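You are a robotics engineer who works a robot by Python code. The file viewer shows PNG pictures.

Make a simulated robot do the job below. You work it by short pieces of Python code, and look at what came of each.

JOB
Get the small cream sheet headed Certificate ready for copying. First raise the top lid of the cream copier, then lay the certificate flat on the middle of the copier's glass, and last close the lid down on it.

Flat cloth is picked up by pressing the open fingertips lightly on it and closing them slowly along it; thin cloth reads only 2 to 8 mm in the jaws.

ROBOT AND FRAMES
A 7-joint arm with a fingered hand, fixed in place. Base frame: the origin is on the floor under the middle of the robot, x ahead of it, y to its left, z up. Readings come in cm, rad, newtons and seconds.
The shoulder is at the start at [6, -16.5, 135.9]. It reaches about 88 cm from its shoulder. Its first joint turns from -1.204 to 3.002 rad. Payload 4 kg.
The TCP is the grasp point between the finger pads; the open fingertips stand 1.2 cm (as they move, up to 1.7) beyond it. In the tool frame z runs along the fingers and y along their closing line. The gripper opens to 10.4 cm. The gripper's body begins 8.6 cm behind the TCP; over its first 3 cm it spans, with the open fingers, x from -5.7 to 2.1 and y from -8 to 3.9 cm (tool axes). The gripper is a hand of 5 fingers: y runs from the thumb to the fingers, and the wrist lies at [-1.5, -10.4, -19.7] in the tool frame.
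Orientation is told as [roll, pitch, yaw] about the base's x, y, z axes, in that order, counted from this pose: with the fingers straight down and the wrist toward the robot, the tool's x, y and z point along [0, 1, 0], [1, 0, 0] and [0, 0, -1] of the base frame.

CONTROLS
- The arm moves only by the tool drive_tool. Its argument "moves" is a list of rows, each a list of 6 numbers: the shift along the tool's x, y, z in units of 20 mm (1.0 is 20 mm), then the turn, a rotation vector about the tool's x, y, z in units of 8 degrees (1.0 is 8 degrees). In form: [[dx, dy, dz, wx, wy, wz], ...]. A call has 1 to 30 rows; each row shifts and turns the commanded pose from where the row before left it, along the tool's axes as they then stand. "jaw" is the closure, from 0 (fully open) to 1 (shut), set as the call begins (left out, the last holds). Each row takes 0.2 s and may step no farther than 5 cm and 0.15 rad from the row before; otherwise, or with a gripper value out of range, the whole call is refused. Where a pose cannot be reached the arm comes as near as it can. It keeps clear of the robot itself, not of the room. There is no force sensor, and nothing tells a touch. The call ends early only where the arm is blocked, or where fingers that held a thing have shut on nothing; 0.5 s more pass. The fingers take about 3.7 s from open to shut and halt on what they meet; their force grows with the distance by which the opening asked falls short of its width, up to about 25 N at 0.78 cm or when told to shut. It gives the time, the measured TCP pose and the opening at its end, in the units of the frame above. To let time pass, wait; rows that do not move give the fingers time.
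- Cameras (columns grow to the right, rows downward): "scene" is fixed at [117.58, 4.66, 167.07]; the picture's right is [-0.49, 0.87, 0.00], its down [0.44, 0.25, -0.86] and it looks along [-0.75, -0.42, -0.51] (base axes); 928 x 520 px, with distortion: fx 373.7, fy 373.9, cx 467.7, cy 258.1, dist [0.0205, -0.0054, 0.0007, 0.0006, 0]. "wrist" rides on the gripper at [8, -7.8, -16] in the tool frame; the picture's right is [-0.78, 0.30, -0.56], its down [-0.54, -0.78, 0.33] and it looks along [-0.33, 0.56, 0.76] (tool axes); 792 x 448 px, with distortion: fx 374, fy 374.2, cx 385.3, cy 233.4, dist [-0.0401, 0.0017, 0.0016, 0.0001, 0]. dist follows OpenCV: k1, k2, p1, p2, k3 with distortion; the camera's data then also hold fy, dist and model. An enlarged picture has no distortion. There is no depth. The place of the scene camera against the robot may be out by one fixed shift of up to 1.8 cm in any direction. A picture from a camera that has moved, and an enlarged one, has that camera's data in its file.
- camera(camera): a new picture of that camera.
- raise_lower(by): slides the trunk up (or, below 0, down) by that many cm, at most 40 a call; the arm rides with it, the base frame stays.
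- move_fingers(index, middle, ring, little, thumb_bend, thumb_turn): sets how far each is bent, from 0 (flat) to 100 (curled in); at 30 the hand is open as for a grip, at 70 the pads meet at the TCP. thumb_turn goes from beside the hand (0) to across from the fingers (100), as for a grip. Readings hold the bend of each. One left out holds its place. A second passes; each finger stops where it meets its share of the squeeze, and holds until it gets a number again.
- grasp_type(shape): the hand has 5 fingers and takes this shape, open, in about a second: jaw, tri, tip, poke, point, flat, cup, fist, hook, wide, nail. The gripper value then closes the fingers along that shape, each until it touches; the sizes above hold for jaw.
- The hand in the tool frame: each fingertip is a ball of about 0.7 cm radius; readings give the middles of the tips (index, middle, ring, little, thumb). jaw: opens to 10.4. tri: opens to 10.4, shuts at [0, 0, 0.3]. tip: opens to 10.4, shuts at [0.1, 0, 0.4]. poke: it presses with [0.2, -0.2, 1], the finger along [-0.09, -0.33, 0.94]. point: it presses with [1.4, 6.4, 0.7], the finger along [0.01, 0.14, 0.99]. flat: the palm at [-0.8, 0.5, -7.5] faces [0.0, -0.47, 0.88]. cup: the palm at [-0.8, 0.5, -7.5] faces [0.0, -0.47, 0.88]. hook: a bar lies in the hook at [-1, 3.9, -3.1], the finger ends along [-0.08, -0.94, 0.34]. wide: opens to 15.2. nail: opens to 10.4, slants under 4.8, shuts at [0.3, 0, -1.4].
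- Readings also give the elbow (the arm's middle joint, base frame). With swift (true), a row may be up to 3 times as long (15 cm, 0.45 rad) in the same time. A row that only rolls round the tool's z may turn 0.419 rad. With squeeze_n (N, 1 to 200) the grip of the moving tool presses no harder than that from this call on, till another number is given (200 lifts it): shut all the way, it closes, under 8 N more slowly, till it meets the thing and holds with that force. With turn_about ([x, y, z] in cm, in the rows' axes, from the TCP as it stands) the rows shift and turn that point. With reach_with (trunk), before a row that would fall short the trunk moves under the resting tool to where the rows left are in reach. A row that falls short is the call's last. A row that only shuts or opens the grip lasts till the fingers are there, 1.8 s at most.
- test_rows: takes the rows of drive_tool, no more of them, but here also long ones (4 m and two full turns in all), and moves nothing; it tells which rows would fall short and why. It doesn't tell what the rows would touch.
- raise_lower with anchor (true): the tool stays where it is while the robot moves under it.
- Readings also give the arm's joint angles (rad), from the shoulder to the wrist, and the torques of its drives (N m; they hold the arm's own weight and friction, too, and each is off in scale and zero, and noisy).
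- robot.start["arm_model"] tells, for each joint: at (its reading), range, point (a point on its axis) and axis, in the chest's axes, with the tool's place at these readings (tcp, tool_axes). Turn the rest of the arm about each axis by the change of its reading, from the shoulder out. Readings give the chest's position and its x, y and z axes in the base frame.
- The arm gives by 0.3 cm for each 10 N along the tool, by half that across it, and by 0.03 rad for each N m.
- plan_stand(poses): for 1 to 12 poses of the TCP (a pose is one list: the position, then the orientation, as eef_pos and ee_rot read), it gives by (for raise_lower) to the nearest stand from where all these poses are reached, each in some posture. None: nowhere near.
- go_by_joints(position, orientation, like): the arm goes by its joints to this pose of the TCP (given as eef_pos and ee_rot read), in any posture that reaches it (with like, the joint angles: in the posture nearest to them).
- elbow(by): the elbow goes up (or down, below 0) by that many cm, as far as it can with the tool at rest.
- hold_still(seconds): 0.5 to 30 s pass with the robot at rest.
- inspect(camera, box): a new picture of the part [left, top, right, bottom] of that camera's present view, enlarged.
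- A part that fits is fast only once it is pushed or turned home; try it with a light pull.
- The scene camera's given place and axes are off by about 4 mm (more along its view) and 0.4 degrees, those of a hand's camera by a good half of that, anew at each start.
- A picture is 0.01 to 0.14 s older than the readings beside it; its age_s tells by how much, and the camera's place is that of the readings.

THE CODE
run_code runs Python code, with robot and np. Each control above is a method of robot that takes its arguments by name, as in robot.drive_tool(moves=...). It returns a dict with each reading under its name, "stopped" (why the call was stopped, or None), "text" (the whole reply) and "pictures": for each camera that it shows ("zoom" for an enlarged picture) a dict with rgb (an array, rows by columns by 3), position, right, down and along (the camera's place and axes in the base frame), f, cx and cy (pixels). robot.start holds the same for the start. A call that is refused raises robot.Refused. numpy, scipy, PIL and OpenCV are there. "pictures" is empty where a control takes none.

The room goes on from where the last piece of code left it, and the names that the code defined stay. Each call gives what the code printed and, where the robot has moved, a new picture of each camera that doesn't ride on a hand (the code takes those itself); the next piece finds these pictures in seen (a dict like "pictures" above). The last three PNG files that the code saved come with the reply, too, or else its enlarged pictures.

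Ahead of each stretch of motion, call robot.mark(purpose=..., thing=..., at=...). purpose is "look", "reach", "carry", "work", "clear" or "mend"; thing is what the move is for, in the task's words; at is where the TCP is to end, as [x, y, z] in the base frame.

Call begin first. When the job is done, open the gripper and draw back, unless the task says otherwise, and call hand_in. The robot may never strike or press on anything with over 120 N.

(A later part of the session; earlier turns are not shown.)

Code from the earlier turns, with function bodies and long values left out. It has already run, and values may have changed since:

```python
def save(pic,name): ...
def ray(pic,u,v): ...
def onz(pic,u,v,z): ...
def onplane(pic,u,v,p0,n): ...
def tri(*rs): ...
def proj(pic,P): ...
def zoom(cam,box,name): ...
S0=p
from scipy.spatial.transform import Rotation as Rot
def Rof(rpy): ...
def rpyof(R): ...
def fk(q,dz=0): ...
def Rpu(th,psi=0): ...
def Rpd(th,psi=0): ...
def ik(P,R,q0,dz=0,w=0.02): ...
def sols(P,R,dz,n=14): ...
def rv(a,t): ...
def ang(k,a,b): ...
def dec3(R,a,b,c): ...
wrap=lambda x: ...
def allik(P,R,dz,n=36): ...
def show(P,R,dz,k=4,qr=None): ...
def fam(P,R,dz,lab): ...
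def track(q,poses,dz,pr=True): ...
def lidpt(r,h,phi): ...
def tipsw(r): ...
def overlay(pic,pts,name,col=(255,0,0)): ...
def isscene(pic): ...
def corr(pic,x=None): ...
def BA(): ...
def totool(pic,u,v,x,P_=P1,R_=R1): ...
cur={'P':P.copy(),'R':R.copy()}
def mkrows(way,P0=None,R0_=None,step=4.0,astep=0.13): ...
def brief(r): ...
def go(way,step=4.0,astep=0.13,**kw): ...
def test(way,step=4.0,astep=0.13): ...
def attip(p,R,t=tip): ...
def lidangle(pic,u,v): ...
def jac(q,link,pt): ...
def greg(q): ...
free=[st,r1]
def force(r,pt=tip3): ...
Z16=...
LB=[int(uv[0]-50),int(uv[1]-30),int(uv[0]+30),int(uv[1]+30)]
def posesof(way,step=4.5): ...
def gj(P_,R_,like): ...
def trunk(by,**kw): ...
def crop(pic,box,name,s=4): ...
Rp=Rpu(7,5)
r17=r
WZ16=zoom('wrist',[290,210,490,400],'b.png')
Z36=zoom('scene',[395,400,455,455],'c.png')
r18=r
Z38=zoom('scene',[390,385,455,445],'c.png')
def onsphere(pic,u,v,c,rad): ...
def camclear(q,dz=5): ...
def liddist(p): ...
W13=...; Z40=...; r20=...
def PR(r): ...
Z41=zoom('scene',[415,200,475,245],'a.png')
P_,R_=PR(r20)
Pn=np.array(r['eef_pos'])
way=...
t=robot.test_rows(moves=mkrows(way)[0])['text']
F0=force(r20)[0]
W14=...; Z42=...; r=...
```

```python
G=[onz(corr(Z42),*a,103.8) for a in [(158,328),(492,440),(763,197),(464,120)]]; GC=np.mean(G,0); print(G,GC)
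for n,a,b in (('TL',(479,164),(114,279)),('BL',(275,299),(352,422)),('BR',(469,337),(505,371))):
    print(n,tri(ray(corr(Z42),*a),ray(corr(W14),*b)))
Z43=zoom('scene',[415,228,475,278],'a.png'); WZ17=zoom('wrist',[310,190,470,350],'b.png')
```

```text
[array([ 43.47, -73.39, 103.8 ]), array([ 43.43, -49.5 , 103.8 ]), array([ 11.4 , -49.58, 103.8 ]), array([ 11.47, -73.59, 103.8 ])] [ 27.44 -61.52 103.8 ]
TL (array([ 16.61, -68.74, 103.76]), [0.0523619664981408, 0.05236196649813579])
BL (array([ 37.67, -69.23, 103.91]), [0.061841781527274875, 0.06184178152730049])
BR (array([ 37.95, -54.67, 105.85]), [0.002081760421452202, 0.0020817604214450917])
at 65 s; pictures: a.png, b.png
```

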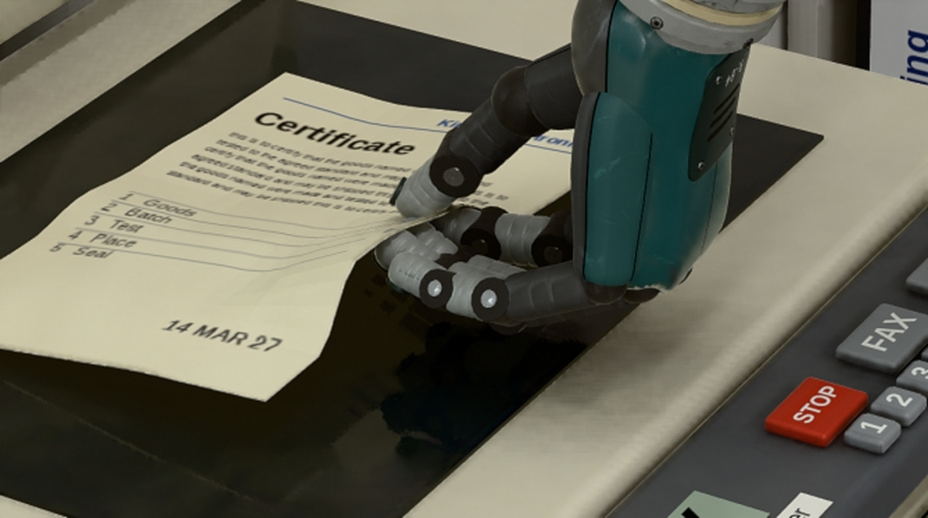

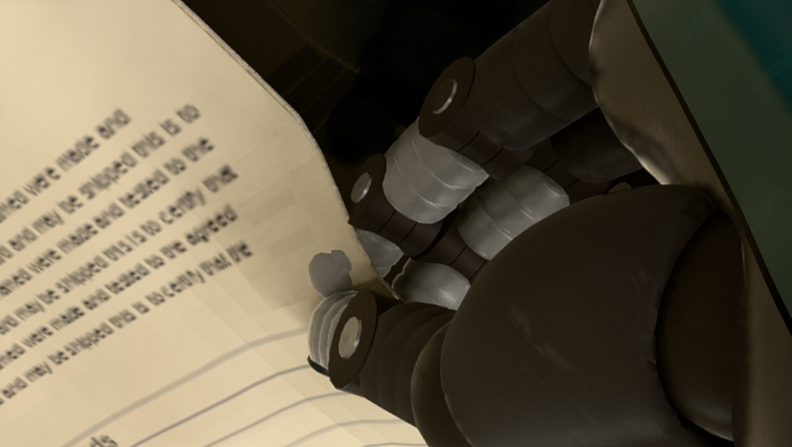

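```python
robot.mark(purpose='clear',thing='small cream sheet headed Certificate',at=[27.2,-52.0,107.3])
Rl=Rpu(30,6.5)
r=go([(np.array([27.3,-55.8,107.35]),Rl,0.08)],jaw=0.8); r22=r; print(r['fingertips'],force(r)[0]-F0)
Z44=zoom('scene',[360,205,490,300],'a.png'); W15=robot.camera(camera='wrist')['pictures']['wrist']; save(W15,'b.png'); Z45=zoom('scene',[415,228,475,278],'c.png')
```

```text
stopped None | t 66.1 pos [27.24, -55.75, 107.22] rot [0.001, 1.048, 1.688] gap 2.12 bend [62.0, 63.0, 63.0, 63.0, 62.0, 100.0]
  q [-0.019, 0.255, 0.803, 2.07, -0.063, -1.918, -2.503] tau [3.4, 12.59, 2.33, 5.68, -0.18, 0.35, -0.14] elbow [6.78, -26.48, 108.05] chest [0.09, -0.49, 140.8]
  tips [array([ 26.55, -55.32, 105.6 ]), array([ 28.23, -55.11, 105.57]), array([ 29.8 , -54.56, 105.69]), array([ 31.24, -53.19, 106.13]), array([ 27.39, -56.85, 108.6 ])]
  rows 5 err [-0.06  0.05 -0.13] [-0.05  0.02  0.17]
[[0.63, 1.66, 0.37], [-1.06, 1.69, 0.37], [-2.68, 1.77, 0.0], [-4.27, 1.98, -1.26], [-0.02, -1.75, 0.27]] [-0.36  1.13  2.27]
at 66 s; pictures: scene, a.png, b.png, c.png
```

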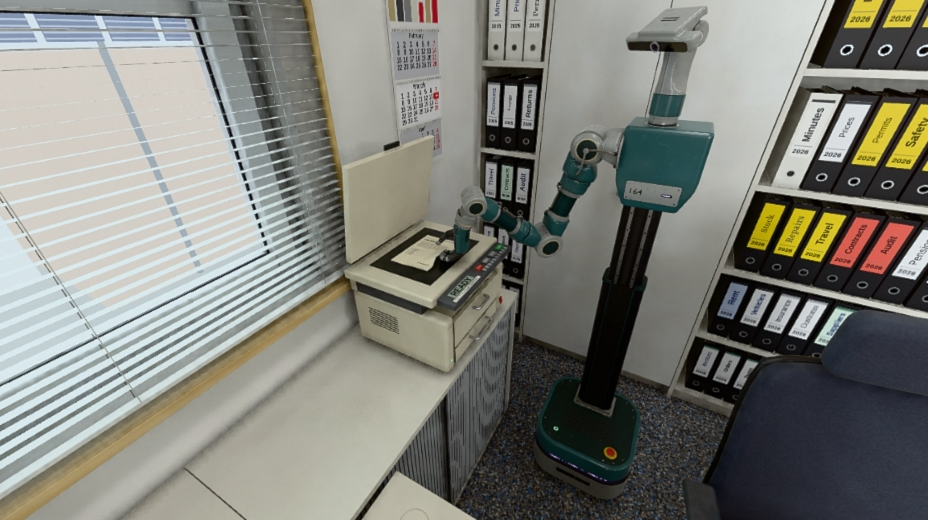

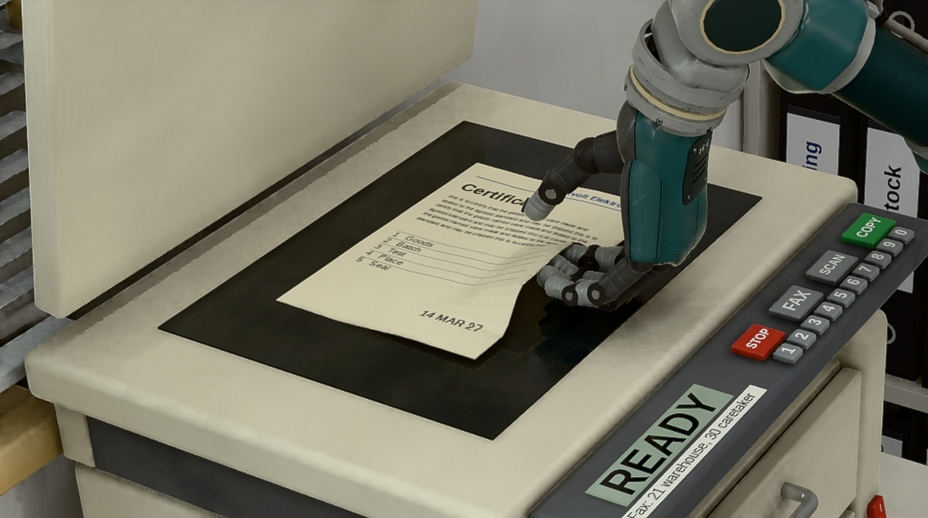

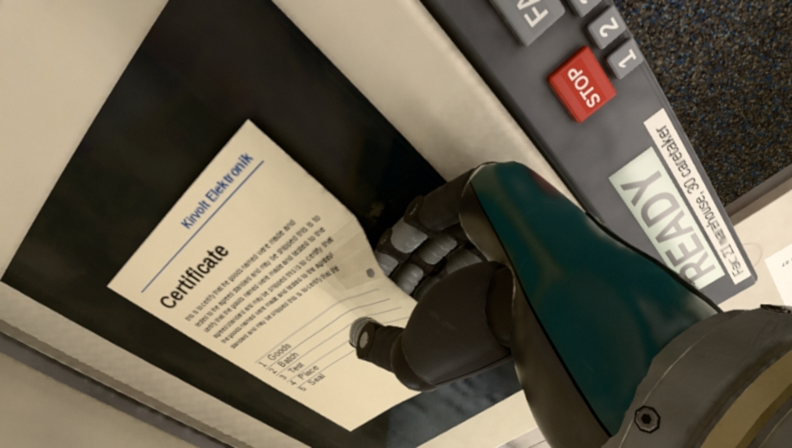

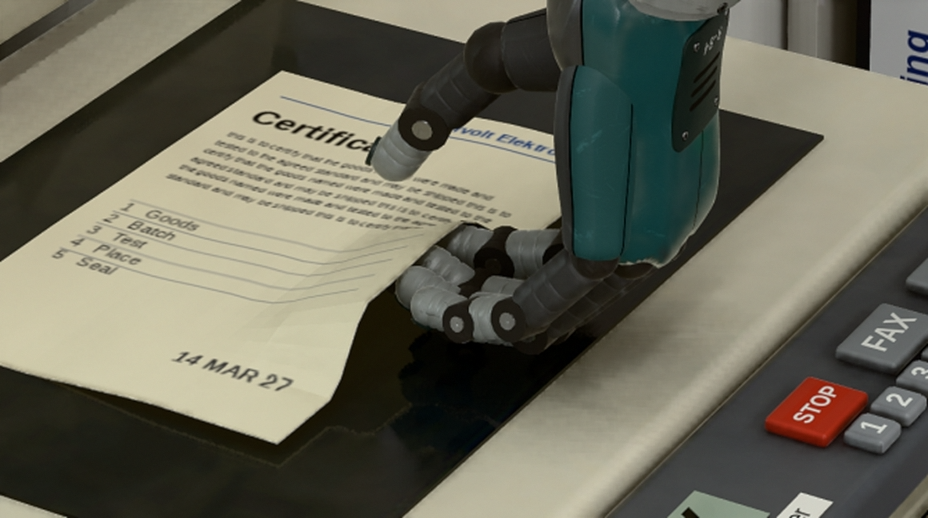

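```python
way=[(np.array([27.3,-52.3,107.3]),Rl,0.9)]
t=robot.test_rows(moves=mkrows(way)[0])['text']; print(t)
if t.startswith('every'):
    r=go(way); r23=r; print(r['fingertips'],force(r)[0]-F0)
    Z46=zoom('scene',[360,205,490,300],'a.png'); W16=robot.camera(camera='wrist')['pictures']['wrist']; save(W16,'b.png')
```

```text
every row is in reach
fingertips at the last pose, as now bent (base frame): [[26.6, -51.8, 105.5], [28.3, -51.5, 105.5], [29.9, -51.1, 105.7], [31.2, -49.6, 106.1], [27.4, -53.4, 108.6]]
stopped None | t 67.2 pos [27.33, -52.01, 107.22] rot [0.0, 1.048, 1.687] gap 2.14 bend [62.0, 63.0, 62.0, 62.0, 62.0, 100.0]
  q [-0.056, 0.208, 0.731, 2.155, -0.087, -1.95, -2.436] tau [2.97, 11.05, 2.04, 4.54, -0.06, 0.36, -0.1] elbow [5.43, -24.76, 107.7] chest [-0.05, -0.4, 140.75]
  tips [array([ 26.65, -51.58, 105.6 ]), array([ 28.37, -51.37, 105.68]), array([ 29.92, -50.82, 105.65]), array([ 31.33, -49.45, 106.13]), array([ 27.48, -53.11, 108.6 ])]
  rows 4 err [ 0.03  0.29 -0.08] [-0.05 -0.01  0.16]
[[0.63, 1.66, 0.37], [-1.11, 1.59, 0.32], [-2.71, 1.8, 0.02], [-4.27, 1.98, -1.26], [-0.02, -1.75, 0.27]] [ 0.67 -0.17 -0.88]
at 67 s; pictures: scene, a.png, b.png
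```

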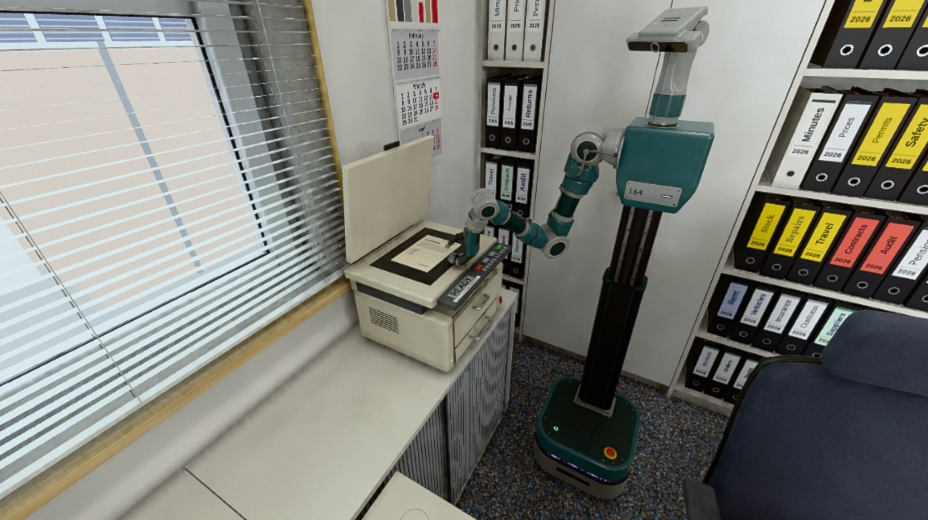

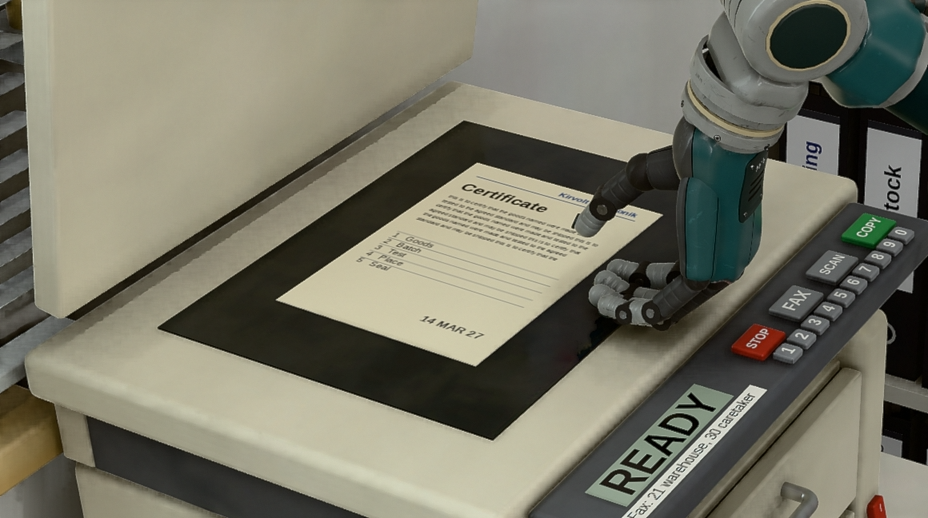

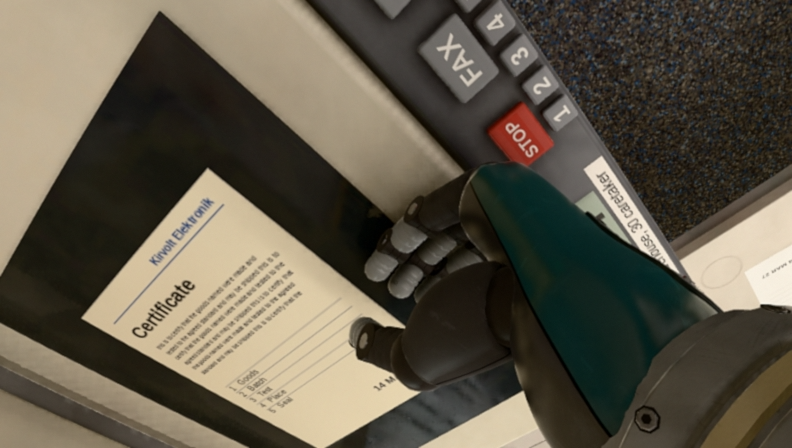

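```python
C=[onz(corr(Z46),*a,103.85) for a in [(276,299),(476,366),(663,214),(477,163)]]; print(C,np.mean(C,0)-GC)
Z47=zoom('scene',LB,'a.png')
qn=np.array(r['joint angles'])
fing=np.array([-1.05,2.55,0.33]); thb=np.array([0,-2.55,0.3])
def lidpose(ph,th,rf=30.0,h=0.8,psi=0):
    R_=Rpd(th,psi); return (attip(lidpt(rf,h,ph)+[-0.5,0,0],R_,fing),R_)
Pa,Ra=lidpose(80,62,37.5,-1.0); print(Pa)
cands=[x for x in allik(Pa,Ra,5,72) if x[0][5]<0 and x[0][2]>0 and x[0][0]>0]
for x in cands[::2]: print(x[0],x[1],round(x[2],2),camclear(x[0]))
HP=[np.array(p) for p in ([0.6,2,0.4],[-2.8,2,0],[-4.3,2,-1.2],[0,-2,0.3],[-1,4,-3.5],[-5,3,-8.6],[2,3,-8.6],[-5,-7,-10],[8,-7.8,-16],[-1.5,-10.4,-19.7])]
def report(q):
    p_,r_,pts=fk(q,5); hs=[p_+r_@c for c in HP]
    print('  ',p_,'lid',round(min(liddist(c) for c in hs),1),'low',round(min(c[2] for c in hs),1),'cam',camclear(q),'elb',pts[3],q)
qa_=min(cands,key=lambda x:np.linalg.norm(x[0]-qn))[0]
for t_ in [0,0.03,0.06,0.125,0.25,0.375,0.5,0.625,0.75,0.875,1]: report(qn+(qa_-qn)*t_)
ps=[lidpose(80,68,34,1.3),lidpose(80,70,30,1.3)]+[lidpose(ph,50+(ph-20)/3) for ph in range(70,19,-10)]+[lidpose(10,62),lidpose(0,74)]
for q in track(qa_,ps,5,pr=False): report(q)
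```

```text
[array([ 37.49, -69.35, 103.85]), array([ 37.78, -54.44, 103.85]), array([ 16.74, -54.16, 103.85]), array([ 16.63, -68.92, 103.85])] [-0.29 -0.2   0.05]
[ 28.05 -67.7  142.45]
[ 0.12  1.14  0.83  1.92 -0.04 -1.96  0.62] [  8.92 -48.03 128.22] 0.05 10.5
[ 0.33  1.04  0.75  1.92 -0.19 -1.94  0.46] [ 12.67 -46.56 126.19] 0.07 10.5
[ 0.5   0.94  0.71  1.92 -0.34 -1.9   0.31] [ 16.55 -44.7  124.84] 0.1 10.5
[ 0.65  0.83  0.71  1.92 -0.47 -1.84  0.17] [ 20.45 -42.53 124.21] 0.16 10.5
[ 0.77  0.73  0.72  1.92 -0.6  -1.77  0.04] [ 24.25 -40.1  124.32] 0.24 10.5
[ 0.89  0.62  0.75  1.92 -0.71 -1.68 -0.08] [ 27.83 -37.49 125.16] 0.33 10.4
[ 1.01  0.52  0.8   1.92 -0.81 -1.58 -0.19] [ 31.08 -34.78 126.71] 0.43 10.4
[ 1.12  0.43  0.85  1.92 -0.9  -1.47 -0.28] [ 33.91 -32.05 128.91] 0.54 10.3
[ 1.24  0.34  0.91  1.92 -0.98 -1.35 -0.37] [ 36.23 -29.38 131.72] 0.59 10.2
[ 1.36  0.26  0.98  1.92 -1.05 -1.22 -0.45] [ 37.97 -26.86 135.03] 0.59 10.2
[ 1.48  0.19  1.06  1.92 -1.12 -1.09 -0.53] [ 39.07 -24.56 138.75] 0.59 10.3
[ 1.6   0.12  1.15  1.92 -1.17 -0.96 -0.6 ] [ 39.5  -22.56 142.76] 0.53 10.4
[ 1.73  0.07  1.24  1.92 -1.23 -0.82 -0.67] [ 39.26 -20.9  146.95] 0.47 10.5
[ 1.87  0.03  1.34  1.92 -1.27 -0.68 -0.73] [ 38.34 -19.65 151.18] 0.44 10.5
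[ 2.    0.01  1.44  1.92 -1.31 -0.54 -0.8 ] [ 36.77 -18.84 155.33] 0.41 10.5
[ 2.14 -0.    1.55  1.92 -1.33 -0.4  -0.89] [ 34.61 -18.49 159.27] 0.4 10.5
[ 2.28  0.    1.65  1.92 -1.32 -0.26 -1.  ] [ 31.92 -18.62 162.88] 0.4 10.5
[ 2.42  0.02  1.76  1.92 -1.15 -0.12 -1.26] [ 28.77 -19.22 166.06] 0.42 10.5
[ 2.62  0.08  1.91  1.92  1.15 -0.12  2.57] [ 23.42 -20.96 169.79] 0.35 10.5
[ 2.75  0.13  2.    1.92  1.32 -0.26  2.31] [ 19.59 -22.63 171.49] 0.22 10.5
[ 2.88  0.19  2.08  1.92  1.33 -0.4   2.2 ] [ 15.69 -24.66 172.48] 0.09 10.5
   [ 27.3  -51.72 107.25] lid 21.9 low 105.3 cam 7.6 elb [  5.67 -24.84 107.82] [-0.06  0.21  0.73  2.15 -0.09 -1.95 -2.44]
   [ 27.91 -52.44 108.29] lid 21.0 low 106.3 cam 7.2 elb [  6.78 -25.11 107.89] [-0.02  0.22  0.73  2.15 -0.11 -1.94 -2.37]
   [ 28.47 -53.13 109.35] lid 20.2 low 107.3 cam 6.7 elb [  7.88 -25.38 108.01] [ 0.01  0.22  0.74  2.14 -0.13 -1.92 -2.3 ]
   [ 29.55 -54.54 111.67] lid 18.5 low 109.6 cam 5.7 elb [ 10.24 -25.96 108.39] [ 0.08  0.24  0.74  2.13 -0.18 -1.9  -2.16]
   [ 31.11 -56.9  116.21] lid 15.8 low 114.2 cam 3.7 elb [ 14.65 -27.07 109.62] [ 0.22  0.27  0.75  2.1  -0.28 -1.84 -1.89]
   [ 32.07 -58.93 120.76] lid 11.9 low 119.0 cam 2.4 elb [ 18.78 -28.16 111.48] [ 0.36  0.31  0.76  2.07 -0.38 -1.79 -1.61]
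   [ 32.49 -60.75 125.28] lid 8.3 low 124.0 cam 3.6 elb [ 22.54 -29.24 113.9 ] [ 0.5   0.34  0.78  2.04 -0.47 -1.74 -1.34]
   [ 32.37 -62.47 129.74] lid 5.4 low 129.0 cam 5.8 elb [ 25.86 -30.3  116.83] [ 0.65  0.38  0.79  2.01 -0.57 -1.68 -1.06]
   [ 31.65 -64.18 134.13] lid 3.1 low 133.5 cam 7.8 elb [ 28.67 -31.35 120.17] [ 0.79  0.41  0.8   1.98 -0.67 -1.63 -0.79]
   [ 30.24 -65.92 138.41] lid 1.8 low 137.4 cam 9.4 elb [ 30.91 -32.38 123.83] [ 0.93  0.44  0.81  1.95 -0.76 -1.58 -0.51]
   [ 28.04 -67.67 142.45] lid 3.8 low 141.2 cam 10.3 elb [ 32.55 -33.4  127.73] [ 1.07  0.48  0.82  1.92 -0.86 -1.52 -0.24]
   [ 28.05 -70.49 139.66] lid 0.8 low 138.6 cam 10.3 elb [ 32.06 -34.75 128.58] [ 1.09  0.52  0.89  1.8  -0.85 -1.52 -0.22]
   [ 28.05 -71.16 135.81] lid 0.5 low 134.8 cam 10.4 elb [ 31.65 -34.   126.76] [ 1.03  0.49  0.97  1.79 -0.82 -1.48 -0.21]
   [ 28.05 -65.62 134.36] lid 1.9 low 133.3 cam 10.4 elb [ 31.97 -29.43 122.94] [ 0.93  0.34  0.96  2.02 -0.84 -1.49 -0.22]
   [ 28.05 -60.87 132.13] lid 7.2 low 131.0 cam 10.4 elb [ 30.97 -24.49 119.06] [ 0.82  0.19  0.94  2.2  -0.85 -1.46 -0.19]
   [ 28.05 -56.56 129.11] lid 12.3 low 127.8 cam 10.5 elb [ 28.31 -18.71 115.18] [ 0.68  0.02  0.92  2.34 -0.87 -1.38 -0.11]
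   [ 28.05 -52.82 125.37] lid 16.9 low 124.0 cam 10.5 elb [ 23.79 -12.22 112.1 ] [ 0.52 -0.17  0.88  2.43 -0.92 -1.23  0.04]
   [ 28.05 -49.78 121.03] lid 20.9 low 119.6 cam 10.5 elb [ 18.19  -5.79 110.89] [ 0.34 -0.36  0.85  2.44 -1.   -1.03  0.25]
   [ 28.05 -47.52 116.23] lid 24.0 low 114.7 cam 10.5 elb [  8.83  -5.33 108.8 ] [ 0.04 -0.37  0.67  2.39 -1.16 -1.02  0.65]
   [ 28.05 -45.79 111.69] lid 25.7 low 110.5 cam 10.5 elb [  9.    -5.36 108.8 ] [ 0.04 -0.37  0.69  2.37 -1.01 -1.17  0.59]
   [ 28.05 -45.06 107.01] lid 26.4 low 106.2 cam 10.5 elb [ 10.07  -6.21 108.63] [ 0.08 -0.35  0.78  2.32 -0.83 -1.3   0.52]
at 67 s; pictures: a.png
```

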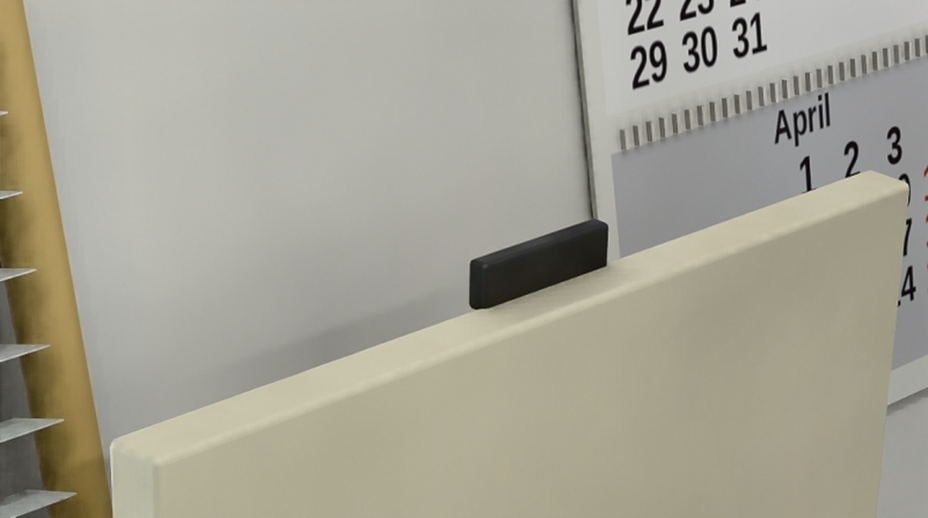

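```python
XG=37.0
def lidpose(ph,th,rf=29.4,h=0.8,psi=0):
    R_=Rpd(th,psi); p=lidpt(rf,h,ph); p[0]=XG; return (attip(p,R_,fing),R_)
Pa,Ra=lidpose(80,56,36.0,-3.0); print(Pa)
qe=min([x for x in allik(Pa,Ra,5,144) if x[0][5]<0],key=lambda x:np.linalg.norm(x[0]-qn))[0]; print(qe)
P0=cur['P'].copy(); N=22
def bez(ps,t):
    ps=[np.array(p,float) for p in ps]
    while len(ps)>1: ps=[a+(b-a)*t for a,b in zip(ps,ps[1:])]
    return ps[0]
dR0=cur['R']@fk(qn,5)[1].T; w0=Rot.from_matrix(dR0).as_rotvec()
up=[]
for i in range(1,N+1):
    t_=i/N; s_=t_**1.25
    q=qn+(qe-qn)*s_; q[5]+=0.5*np.sin(np.pi*min(1,t_*1.0))**1.0
    Rr=Rot.from_matrix(Rot.from_rotvec(w0*(1-t_)).as_matrix()@fk(q,5)[1]).as_matrix()
    up.append((bez([P0,P0+[2,-2,14],Pa+[-2,7,-3],Pa],t_),Rr))
up+=[lidpose(80,62,34.8,0.3),lidpose(80,66,32.8,1.4),lidpose(80,69,30.8,1.4),lidpose(80,70,29.4,1.4)]
rows,_,_=mkrows(up,astep=0.148); print(len(rows),max(np.linalg.norm(x[3:]) for x in rows)*8)
down=[lidpose(ph,48+(ph-20)*22/60) for ph in range(70,19,-10)]+[lidpose(10,58),lidpose(0,70)]
qs=track(qn,up+down,5,pr=False)
for q in qs[:4]+qs[4:22:2]+qs[22:]: report(q)
if len(rows)<=30: print(robot.test_rows(moves=rows)['text'])
print(robot.test_rows(moves=mkrows(up[1::2]+down,step=20,astep=0.5)[0])['text'])
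```

```text
[ 38.05 -66.1  140.38]
[ 0.96  0.35  0.69  1.81 -0.96 -1.38  0.07]
43 8.465479359515962
   [ 27.6  -52.59 109.22] lid 20.8 low 107.2 cam 7.5 elb [  5.95 -24.64 107.76] [-0.05  0.2   0.75  2.2  -0.1  -1.9  -2.4 ]
   [ 27.96 -52.91 111.16] lid 20.2 low 109.0 cam 7.3 elb [  6.3  -23.82 107.58] [-0.03  0.18  0.77  2.24 -0.13 -1.84 -2.35]
   [ 28.36 -53.27 113.1 ] lid 19.6 low 110.8 cam 7.0 elb [  6.9  -22.96 107.41] [-0.02  0.15  0.78  2.28 -0.16 -1.77 -2.28]
   [ 28.8  -53.66 115.05] lid 19.1 low 112.8 cam 6.8 elb [  7.74 -22.1  107.29] [ 0.01  0.12  0.78  2.31 -0.2  -1.69 -2.21]
   [ 29.29 -54.09 116.99] lid 18.5 low 114.8 cam 6.7 elb [  8.83 -21.31 107.24] [ 0.04  0.1   0.79  2.33 -0.23 -1.61 -2.14]
   [ 30.35 -55.04 120.81] lid 17.2 low 118.5 cam 6.7 elb [ 11.78 -20.01 107.45] [ 0.13  0.06  0.8   2.35 -0.31 -1.47 -1.98]
   [ 31.49 -56.12 124.49] lid 15.0 low 122.5 cam 6.9 elb [ 15.66 -19.17 108.28] [ 0.25  0.04  0.81  2.34 -0.38 -1.35 -1.81]
   [ 32.67 -57.32 127.96] lid 12.8 low 124.9 cam 7.4 elb [ 20.22 -18.72 109.96] [ 0.39  0.02  0.83  2.31 -0.46 -1.25 -1.64]
   [ 33.86 -58.65 131.17] lid 10.5 low 127.9 cam 8.0 elb [ 25.07 -18.52 112.67] [ 0.56  0.02  0.84  2.25 -0.56 -1.17 -1.45]
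   [ 35.   -60.1  134.03] lid 8.3 low 131.8 cam 8.6 elb [ 29.71 -18.46 116.43] [ 0.73  0.01  0.86  2.18 -0.67 -1.11 -1.25]
   [ 36.06 -61.67 136.49] lid 6.2 low 135.4 cam 9.4 elb [ 33.65 -18.54 121.01] [ 0.91  0.01  0.89  2.09 -0.8  -1.05 -1.  ]
   [ 36.99 -63.36 138.46] lid 4.7 low 137.1 cam 10.2 elb [ 36.53 -18.95 125.87] [ 1.08  0.02  0.93  1.98 -0.96 -1.   -0.7 ]
   [ 37.75 -65.15 139.89] lid 3.2 low 138.5 cam 10.5 elb [ 38.24 -19.87 130.27] [ 1.22  0.05  0.97  1.87 -1.12 -0.98 -0.35]
   [ 38.05 -69.45 140.02] lid 1.1 low 138.8 cam 10.5 elb [ 38.68 -24.24 134.98] [ 1.36  0.18  1.02  1.66 -1.22 -1.04 -0.15]
   [ 38.05 -70.82 138.41] lid 0.8 low 137.3 cam 10.5 elb [ 38.4  -25.8  135.75] [ 1.38  0.23  1.05  1.59 -1.23 -1.07 -0.13]
   [ 38.05 -71.13 136.57] lid 0.6 low 135.6 cam 10.5 elb [ 38.25 -26.32 135.74] [ 1.39  0.24  1.08  1.56 -1.23 -1.08 -0.13]
   [ 38.05 -71.36 135.23] lid 0.6 low 134.3 cam 10.5 elb [ 38.13 -26.47 135.3 ] [ 1.37  0.24  1.11  1.55 -1.22 -1.08 -0.12]
   [ 38.05 -65.83 133.78] lid 1.8 low 132.7 cam 10.5 elb [ 38.6  -20.6  131.75] [ 1.27  0.07  1.09  1.78 -1.2  -1.06 -0.14]
   [ 38.05 -61.18 131.58] lid 7.1 low 130.4 cam 10.5 elb [ 37.6  -15.2  128.13] [ 1.16 -0.09  1.08  1.95 -1.19 -1.   -0.11]
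   [ 38.05 -56.96 128.61] lid 12.0 low 127.3 cam 10.5 elb [ 35.21  -9.85 124.59] [ 1.03 -0.25  1.07  2.07 -1.2  -0.91 -0.02]
   [ 38.05 -53.31 124.93] lid 16.6 low 123.5 cam 10.5 elb [ 30.9   -5.75 120.21] [ 0.85 -0.37  1.01  2.13 -1.24 -0.85  0.16]
   [ 38.05 -50.33 120.67] lid 20.5 low 119.2 cam 10.5 elb [ 23.32  -5.51 113.64] [ 0.52 -0.37  0.8   2.14 -1.31 -0.93  0.47]
   [ 38.05 -48.13 115.95] lid 23.5 low 114.4 cam 10.5 elb [ 17.03  -5.33 110.61] [ 0.3  -0.37  0.67  2.09 -1.42 -0.95  0.78]
   [ 38.05 -46.45 111.42] lid 25.4 low 110.1 cam 10.5 elb [ 16.48  -5.33 110.42] [ 0.28 -0.37  0.67  2.07 -1.29 -1.07  0.74]
   [ 38.05 -45.69 106.84] lid 26.1 low 105.9 cam 10.5 elb [ 17.71  -5.68 110.74] [ 0.33 -0.36  0.76  2.03 -1.11 -1.16  0.65]
every row is in reach
fingertips at the last pose, as now bent (base frame): [[38.6, -47.3, 106.9], [36.9, -47.2, 107.0], [35.3, -47.3, 107.3], [33.8, -47.0, 108.6], [38.0, -44.0, 105.8]]
at 67 s; pictures: scene
```

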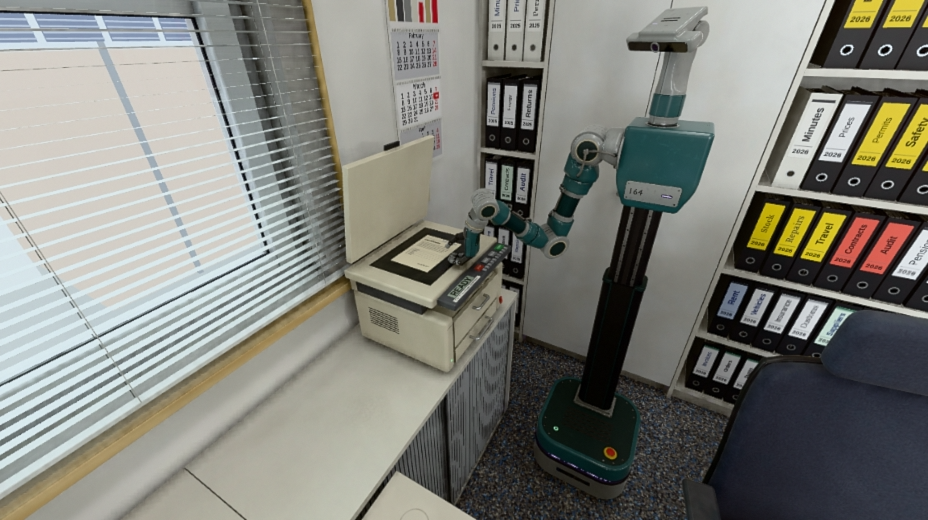

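```python
def uppose(t_):
    s_=t_**1.2; q=qn+(qe-qn)*s_; q[5]+=0.38*np.sin(np.pi*t_)
    return (bez([P0,P0+[2,-2,14],Pa+[-2,7,-3],Pa],t_),Rot.from_matrix(Rot.from_rotvec(w0*(1-t_)).as_matrix()@fk(q,5)[1]).as_matrix())
up=[]; last=(cur['P'],cur['R']); prev=None
for t_ in np.linspace(0,1,801)[1:]:
    p_=uppose(t_)
    if Rot.from_matrix(last[1].T@p_[1]).magnitude()>0.146 or np.linalg.norm(p_[0]-last[0])>2.2: up.append(prev); last=prev
    prev=p_
up.append((Pa,Ra)); up.append(lidpose(80,61,35.0,0.0))
rows,_,_=mkrows(up,astep=0.148); print(len(rows))
qs=track(qn,up,5,pr=False)
for q in qs[::3]+qs[-2:]: report(q)
t=robot.test_rows(moves=rows)['text']; print(t)
if t.startswith('every'):
    robot.mark(purpose='reach',thing='top lid of the cream copier',at=[round(float(x),1) for x in lidpose(80,70,29.4,1.4)[0]])
    r=go(up,astep=0.148,jaw=0.64); r24=r; print(r['fingertips']); free.append(r)
    Z48=zoom('scene',[320,90,540,310],'a.png'); W17=robot.camera(camera='wrist')['pictures']['wrist']; save(W17,'b.png'); Z49=zoom('scene',[335,115,425,185],'c.png')
```

```text
25
   [ 27.63 -52.62 109.41] lid 20.7 low 107.4 cam 7.4 elb [  6.38 -24.72 107.79] [-0.03  0.2   0.75  2.19 -0.11 -1.91 -2.39]
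   [ 28.89 -53.74 115.4 ] lid 18.9 low 113.3 cam 6.3 elb [  9.38 -22.82 107.54] [ 0.06  0.15  0.78  2.29 -0.22 -1.76 -2.18]
   [ 30.38 -55.07 120.93] lid 16.9 low 119.1 cam 5.6 elb [ 13.95 -21.52 108.09] [ 0.2   0.11  0.79  2.32 -0.35 -1.6  -1.95]
   [ 32.05 -56.68 126.18] lid 13.7 low 124.8 cam 5.8 elb [ 19.71 -20.9  109.96] [ 0.38  0.09  0.79  2.3  -0.47 -1.45 -1.69]
   [ 33.77 -58.54 130.93] lid 10.4 low 129.6 cam 6.8 elb [ 25.82 -20.76 113.45] [ 0.58  0.08  0.8   2.23 -0.61 -1.33 -1.41]
   [ 35.37 -60.62 134.91] lid 7.3 low 134.1 cam 8.3 elb [ 31.17 -20.86 118.27] [ 0.8   0.09  0.82  2.12 -0.76 -1.23 -1.08]
   [ 36.71 -62.81 137.89] lid 5.0 low 136.7 cam 9.8 elb [ 34.96 -21.22 123.49] [ 0.99  0.09  0.85  1.99 -0.92 -1.15 -0.71]
   [ 37.74 -65.14 139.88] lid 3.2 low 138.5 cam 10.5 elb [ 37.18 -21.97 128.18] [ 1.15  0.12  0.89  1.86 -1.09 -1.09 -0.29]
   [ 38.05 -69.13 140.12] lid 1.3 low 138.9 cam 10.5 elb [ 37.77 -25.44 132.29] [ 1.27  0.22  0.94  1.68 -1.15 -1.12 -0.11]
   [ 38.05 -66.1  140.38] lid 2.7 low 139.0 cam 10.5 elb [ 37.68 -22.39 129.71] [ 1.2   0.13  0.91  1.81 -1.15 -1.08 -0.11]
   [ 38.05 -69.13 140.12] lid 1.3 low 138.9 cam 10.5 elb [ 37.77 -25.44 132.29] [ 1.27  0.22  0.94  1.68 -1.15 -1.12 -0.11]
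every row is in reach
fingertips at the last pose, as now bent (base frame): [[38.6, -70.7, 140.5], [36.9, -70.6, 140.5], [35.3, -70.6, 140.9], [33.8, -70.1, 142.1], [38.0, -67.6, 138.9]]
stopped None | t 72.9 pos [38.01, -68.89, 139.9] rot [0.005, -0.506, -1.576] gap 3.83 bend [56.0, 55.0, 55.0, 56.0, 55.0, 100.0]
  q [1.136, 0.304, 0.826, 1.71, -1.042, -1.274, -0.031] tau [11.57, 7.43, -5.24, 2.46, 0.12, 1.34, -0.1] elbow [35.51, -28.37, 128.86] chest [0.35, -0.37, 140.7]
  tips [array([ 38.59, -71.25, 140.75]), array([ 36.9 , -71.35, 140.76]), array([ 35.35, -71.25, 141.25]), array([ 33.77, -70.66, 142.41]), array([ 37.96, -66.8 , 138.39])]
  rows 25 err [-0.04  0.24 -0.22] [ 0.01 -0.25 -0.16]
[[0.59, 2.47, 0.4], [-1.1, 2.57, 0.44], [-2.65, 2.73, -0.04], [-4.22, 2.79, -1.35], [-0.06, -2.56, 0.31]]
at 73 s; pictures: scene, a.png, b.png, c.png
```

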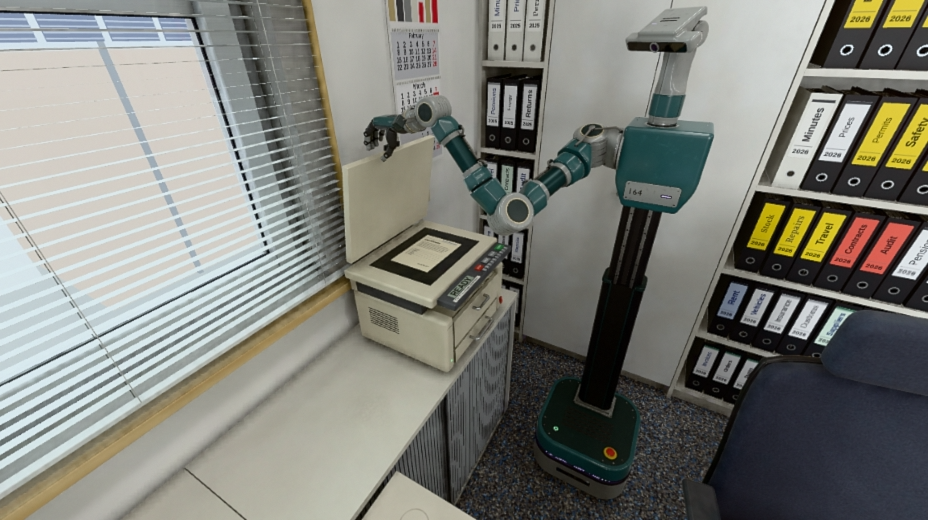

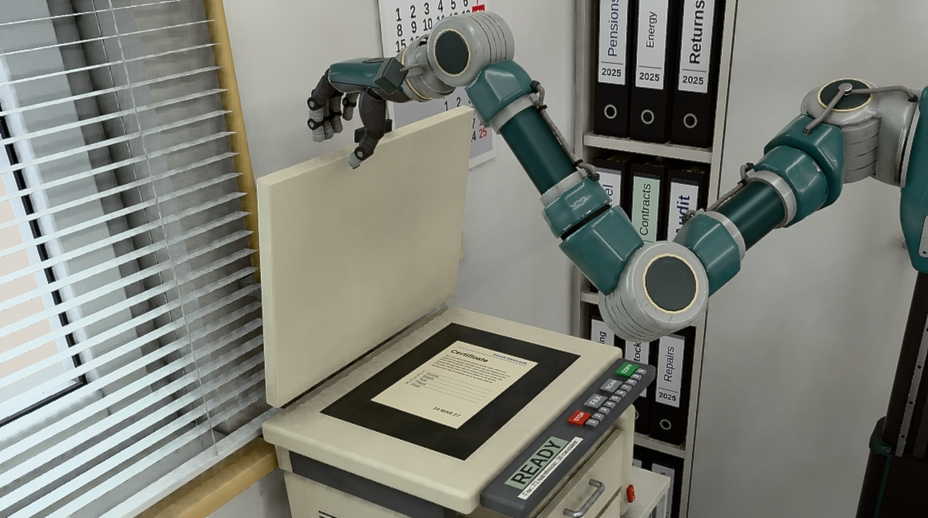

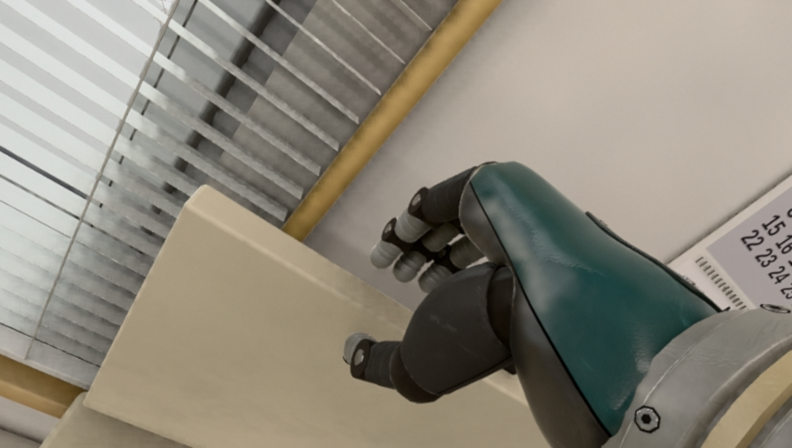

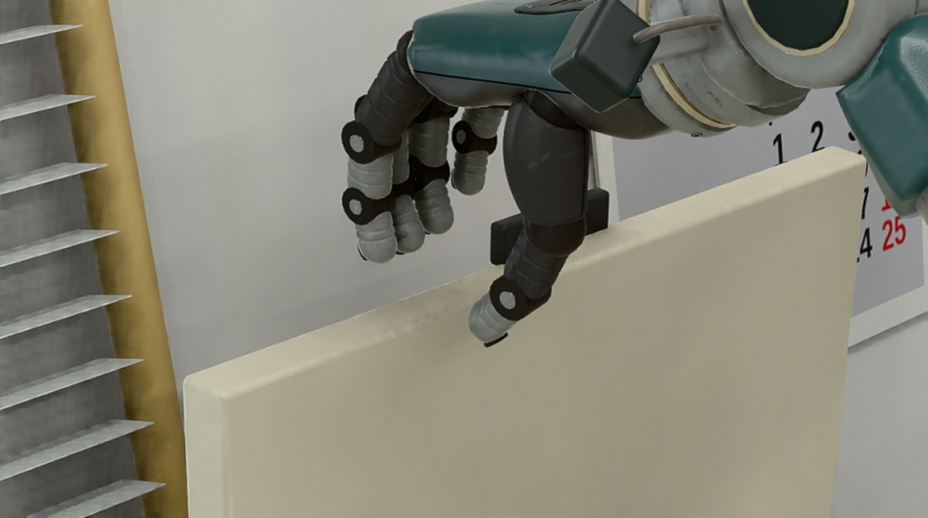

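```python
way=[lidpose(80,66,33.0,1.35),lidpose(80,69,31.0,1.45),lidpose(80,70,29.5,1.4)]
thf=lambda ph:48+(ph-20)*22/60
arc=[lidpose(ph,thf(ph)) for ph in (79,76.5,73,69,65,61,57,53,49,45)]
t=robot.test_rows(moves=mkrows(way+arc)[0])['text']; print(t)
if t.startswith('every'):
    r=go(way,step=2.6); print(r['fingertips'])
    e=np.array(r['eef_pos'])-cur['P']
    if not r['stopped'] and np.linalg.norm(e)<0.5:
        robot.mark(purpose='work',thing='top lid of the cream copier',at=[round(float(x),1) for x in lidpose(0,72)[0]])
        r=go(arc); r25=r; print(r['fingertips'],force(r,fing)[0],force(r24,fing)[0])
    uv=proj(corr(S0),np.array(r['eef_pos']))
    Z50=zoom('scene',[320,90,540,310],'a.png'); WZ18=zoom('wrist',[280,190,500,400],'b.png'); Z51=zoom('scene',[int(uv[0]-50),int(uv[1]-30),int(uv[0]+30),int(uv[1]+30)],'c.png')
```

```text
every row is in reach
fingertips at the last pose, as now bent (base frame): [[38.6, -57.2, 127.8], [36.9, -57.3, 127.8], [35.3, -57.2, 128.2], [33.8, -56.6, 129.3], [38.0, -52.9, 125.1]]
stopped None | t 74.7 pos [38.21, -71.3, 135.22] rot [-0.001, -0.35, -1.572] gap 3.83 bend [56.0, 55.0, 55.0, 56.0, 55.0, 100.0]
  q [1.164, 0.356, 0.913, 1.58, -1.031, -1.312, -0.016] tau [12.1, 8.82, -5.6, 2.67, 0.13, 1.12, -0.17] elbow [35.26, -30.05, 129.77] chest [0.34, -0.47, 140.77]
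  tips [array([ 38.8 , -73.76, 135.69]), array([ 37.11, -73.86, 135.69]), array([ 35.56, -73.85, 136.2 ]), array([ 33.99, -73.45, 137.45]), array([ 38.15, -69.  , 134.05])]
  rows 3 err [ 0.16  0.05 -0.11] [-0.05  0.05 -0.09]
[[0.59, 2.47, 0.4], [-1.1, 2.57, 0.44], [-2.65, 2.73, -0.04], [-4.22, 2.79, -1.35], [-0.06, -2.56, 0.31]]
stopped None | t 77.9 pos [38.02, -54.82, 127.01] rot [-0.004, -0.569, -1.569] gap 3.87 bend [56.0, 56.0, 56.0, 55.0, 55.0, 100.0]
  q [0.456, 0.178, 0.538, 2.128, -0.969, -1.553, 0.401] tau [8.87, 8.08, -0.78, 3.87, -0.14, 1.03, -0.13] elbow [22.15, -23.56, 111.69] chest [0.25, -0.39, 140.91]
  tips [array([ 38.57, -57.1 , 128.07]), array([ 36.91, -57.15, 128.15]), array([ 35.33, -57.03, 128.44]), array([ 33.88, -56.61, 129.55]), array([ 37.96, -52.83, 125.37])]
  rows 10 err [-0.03  0.24  0.16] [ 0.23  0.19 -0.02]
[[0.55, 2.49, 0.33], [-1.11, 2.58, 0.3], [-2.69, 2.63, -0.01], [-4.15, 2.87, -1.16], [-0.06, -2.56, 0.31]] [-0.05 -3.72 -3.06] [-1.14 -5.12 -3.05]
at 78 s; pictures: scene, a.png, b.png, c.png
```

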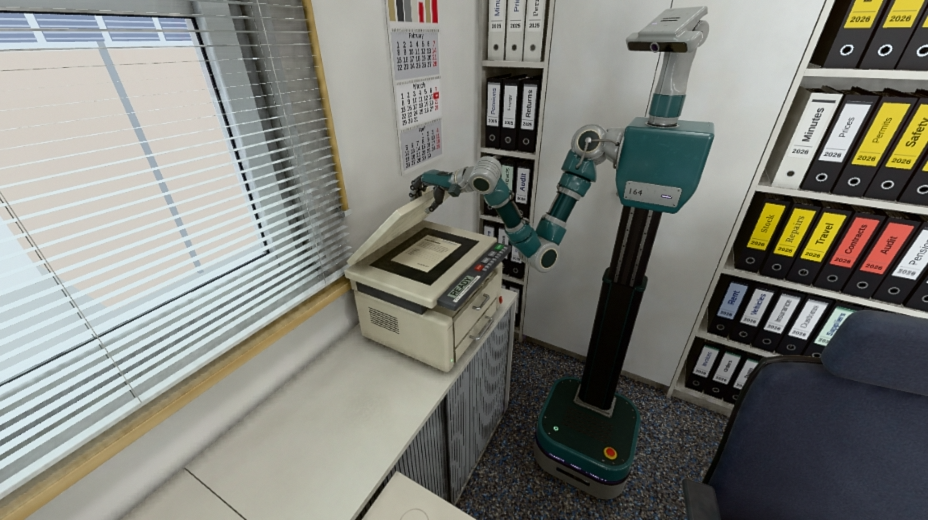

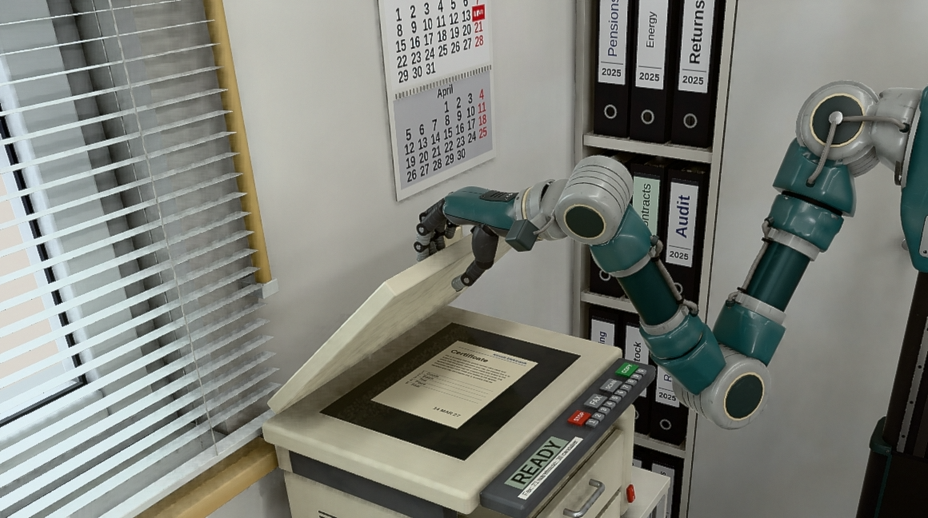

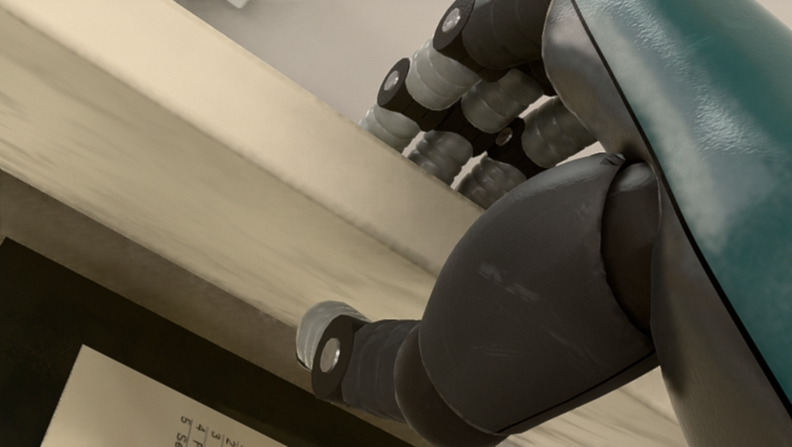

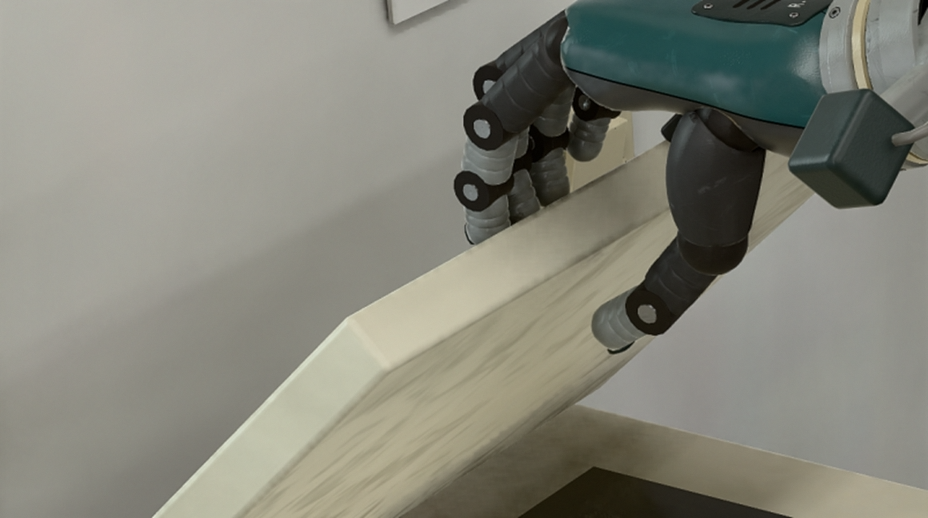

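```python
print(lidangle(Z51,348,318))
arc=[lidpose(ph,th) for ph,th in ((41,55.5),(37,54),(33,52.5),(29,51),(25,50),(21,49.5),(18,50))]
t=robot.test_rows(moves=mkrows(arc)[0])['text']; print(t)
if t.startswith('every'):
    r=go(arc); r26=r; print(r['fingertips'],force(r,fing)[0])
    uv=proj(corr(S0),np.array(r['eef_pos']))
    Z52=zoom('scene',[330,150,560,320],'a.png'); W19=robot.camera(camera='wrist')['pictures']['wrist']; save(W19,'b.png'); Z53=zoom('scene',[int(uv[0]-50),int(uv[1]-25),int(uv[0]+30),int(uv[1]+35)],'c.png')
```

```text
(np.float64(44.7), np.float64(31.87))
every row is in reach
fingertips at the last pose, as now bent (base frame): [[38.6, -49.7, 116.3], [36.9, -49.7, 116.3], [35.3, -49.6, 116.6], [33.8, -49.0, 117.7], [38.1, -45.8, 113.0]]
stopped None | t 79.8 pos [37.99, -47.57, 114.93] rot [0.004, -0.704, -1.573] gap 3.69 bend [55.0, 56.0, 56.0, 55.0, 55.0, 100.0]
  q [0.014, 0.22, 0.192, 2.096, -1.101, -1.635, 1.009] tau [5.53, 7.27, 2.71, 5.98, -0.54, 0.51, -0.2] elbow [8.56, -24.06, 108.02] chest [0.14, -0.27, 140.95]
  tips [array([ 38.57, -49.86, 116.33]), array([ 36.88, -49.82, 116.33]), array([ 35.3 , -49.57, 116.63]), array([ 33.83, -49.01, 117.66]), array([ 37.94, -45.82, 113.04])]
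  rows 7 err [-0.06  0.15 -0.13] [-0.34 -0.17  0.02]
[[0.58, 2.65, 0.42], [-1.11, 2.62, 0.39], [-2.69, 2.63, -0.01], [-4.15, 2.87, -1.16], [-0.06, -2.56, 0.31]] [-0.26 -4.41 -3.4 ]
at 80 s; pictures: scene, a.png, b.png, c.png
```

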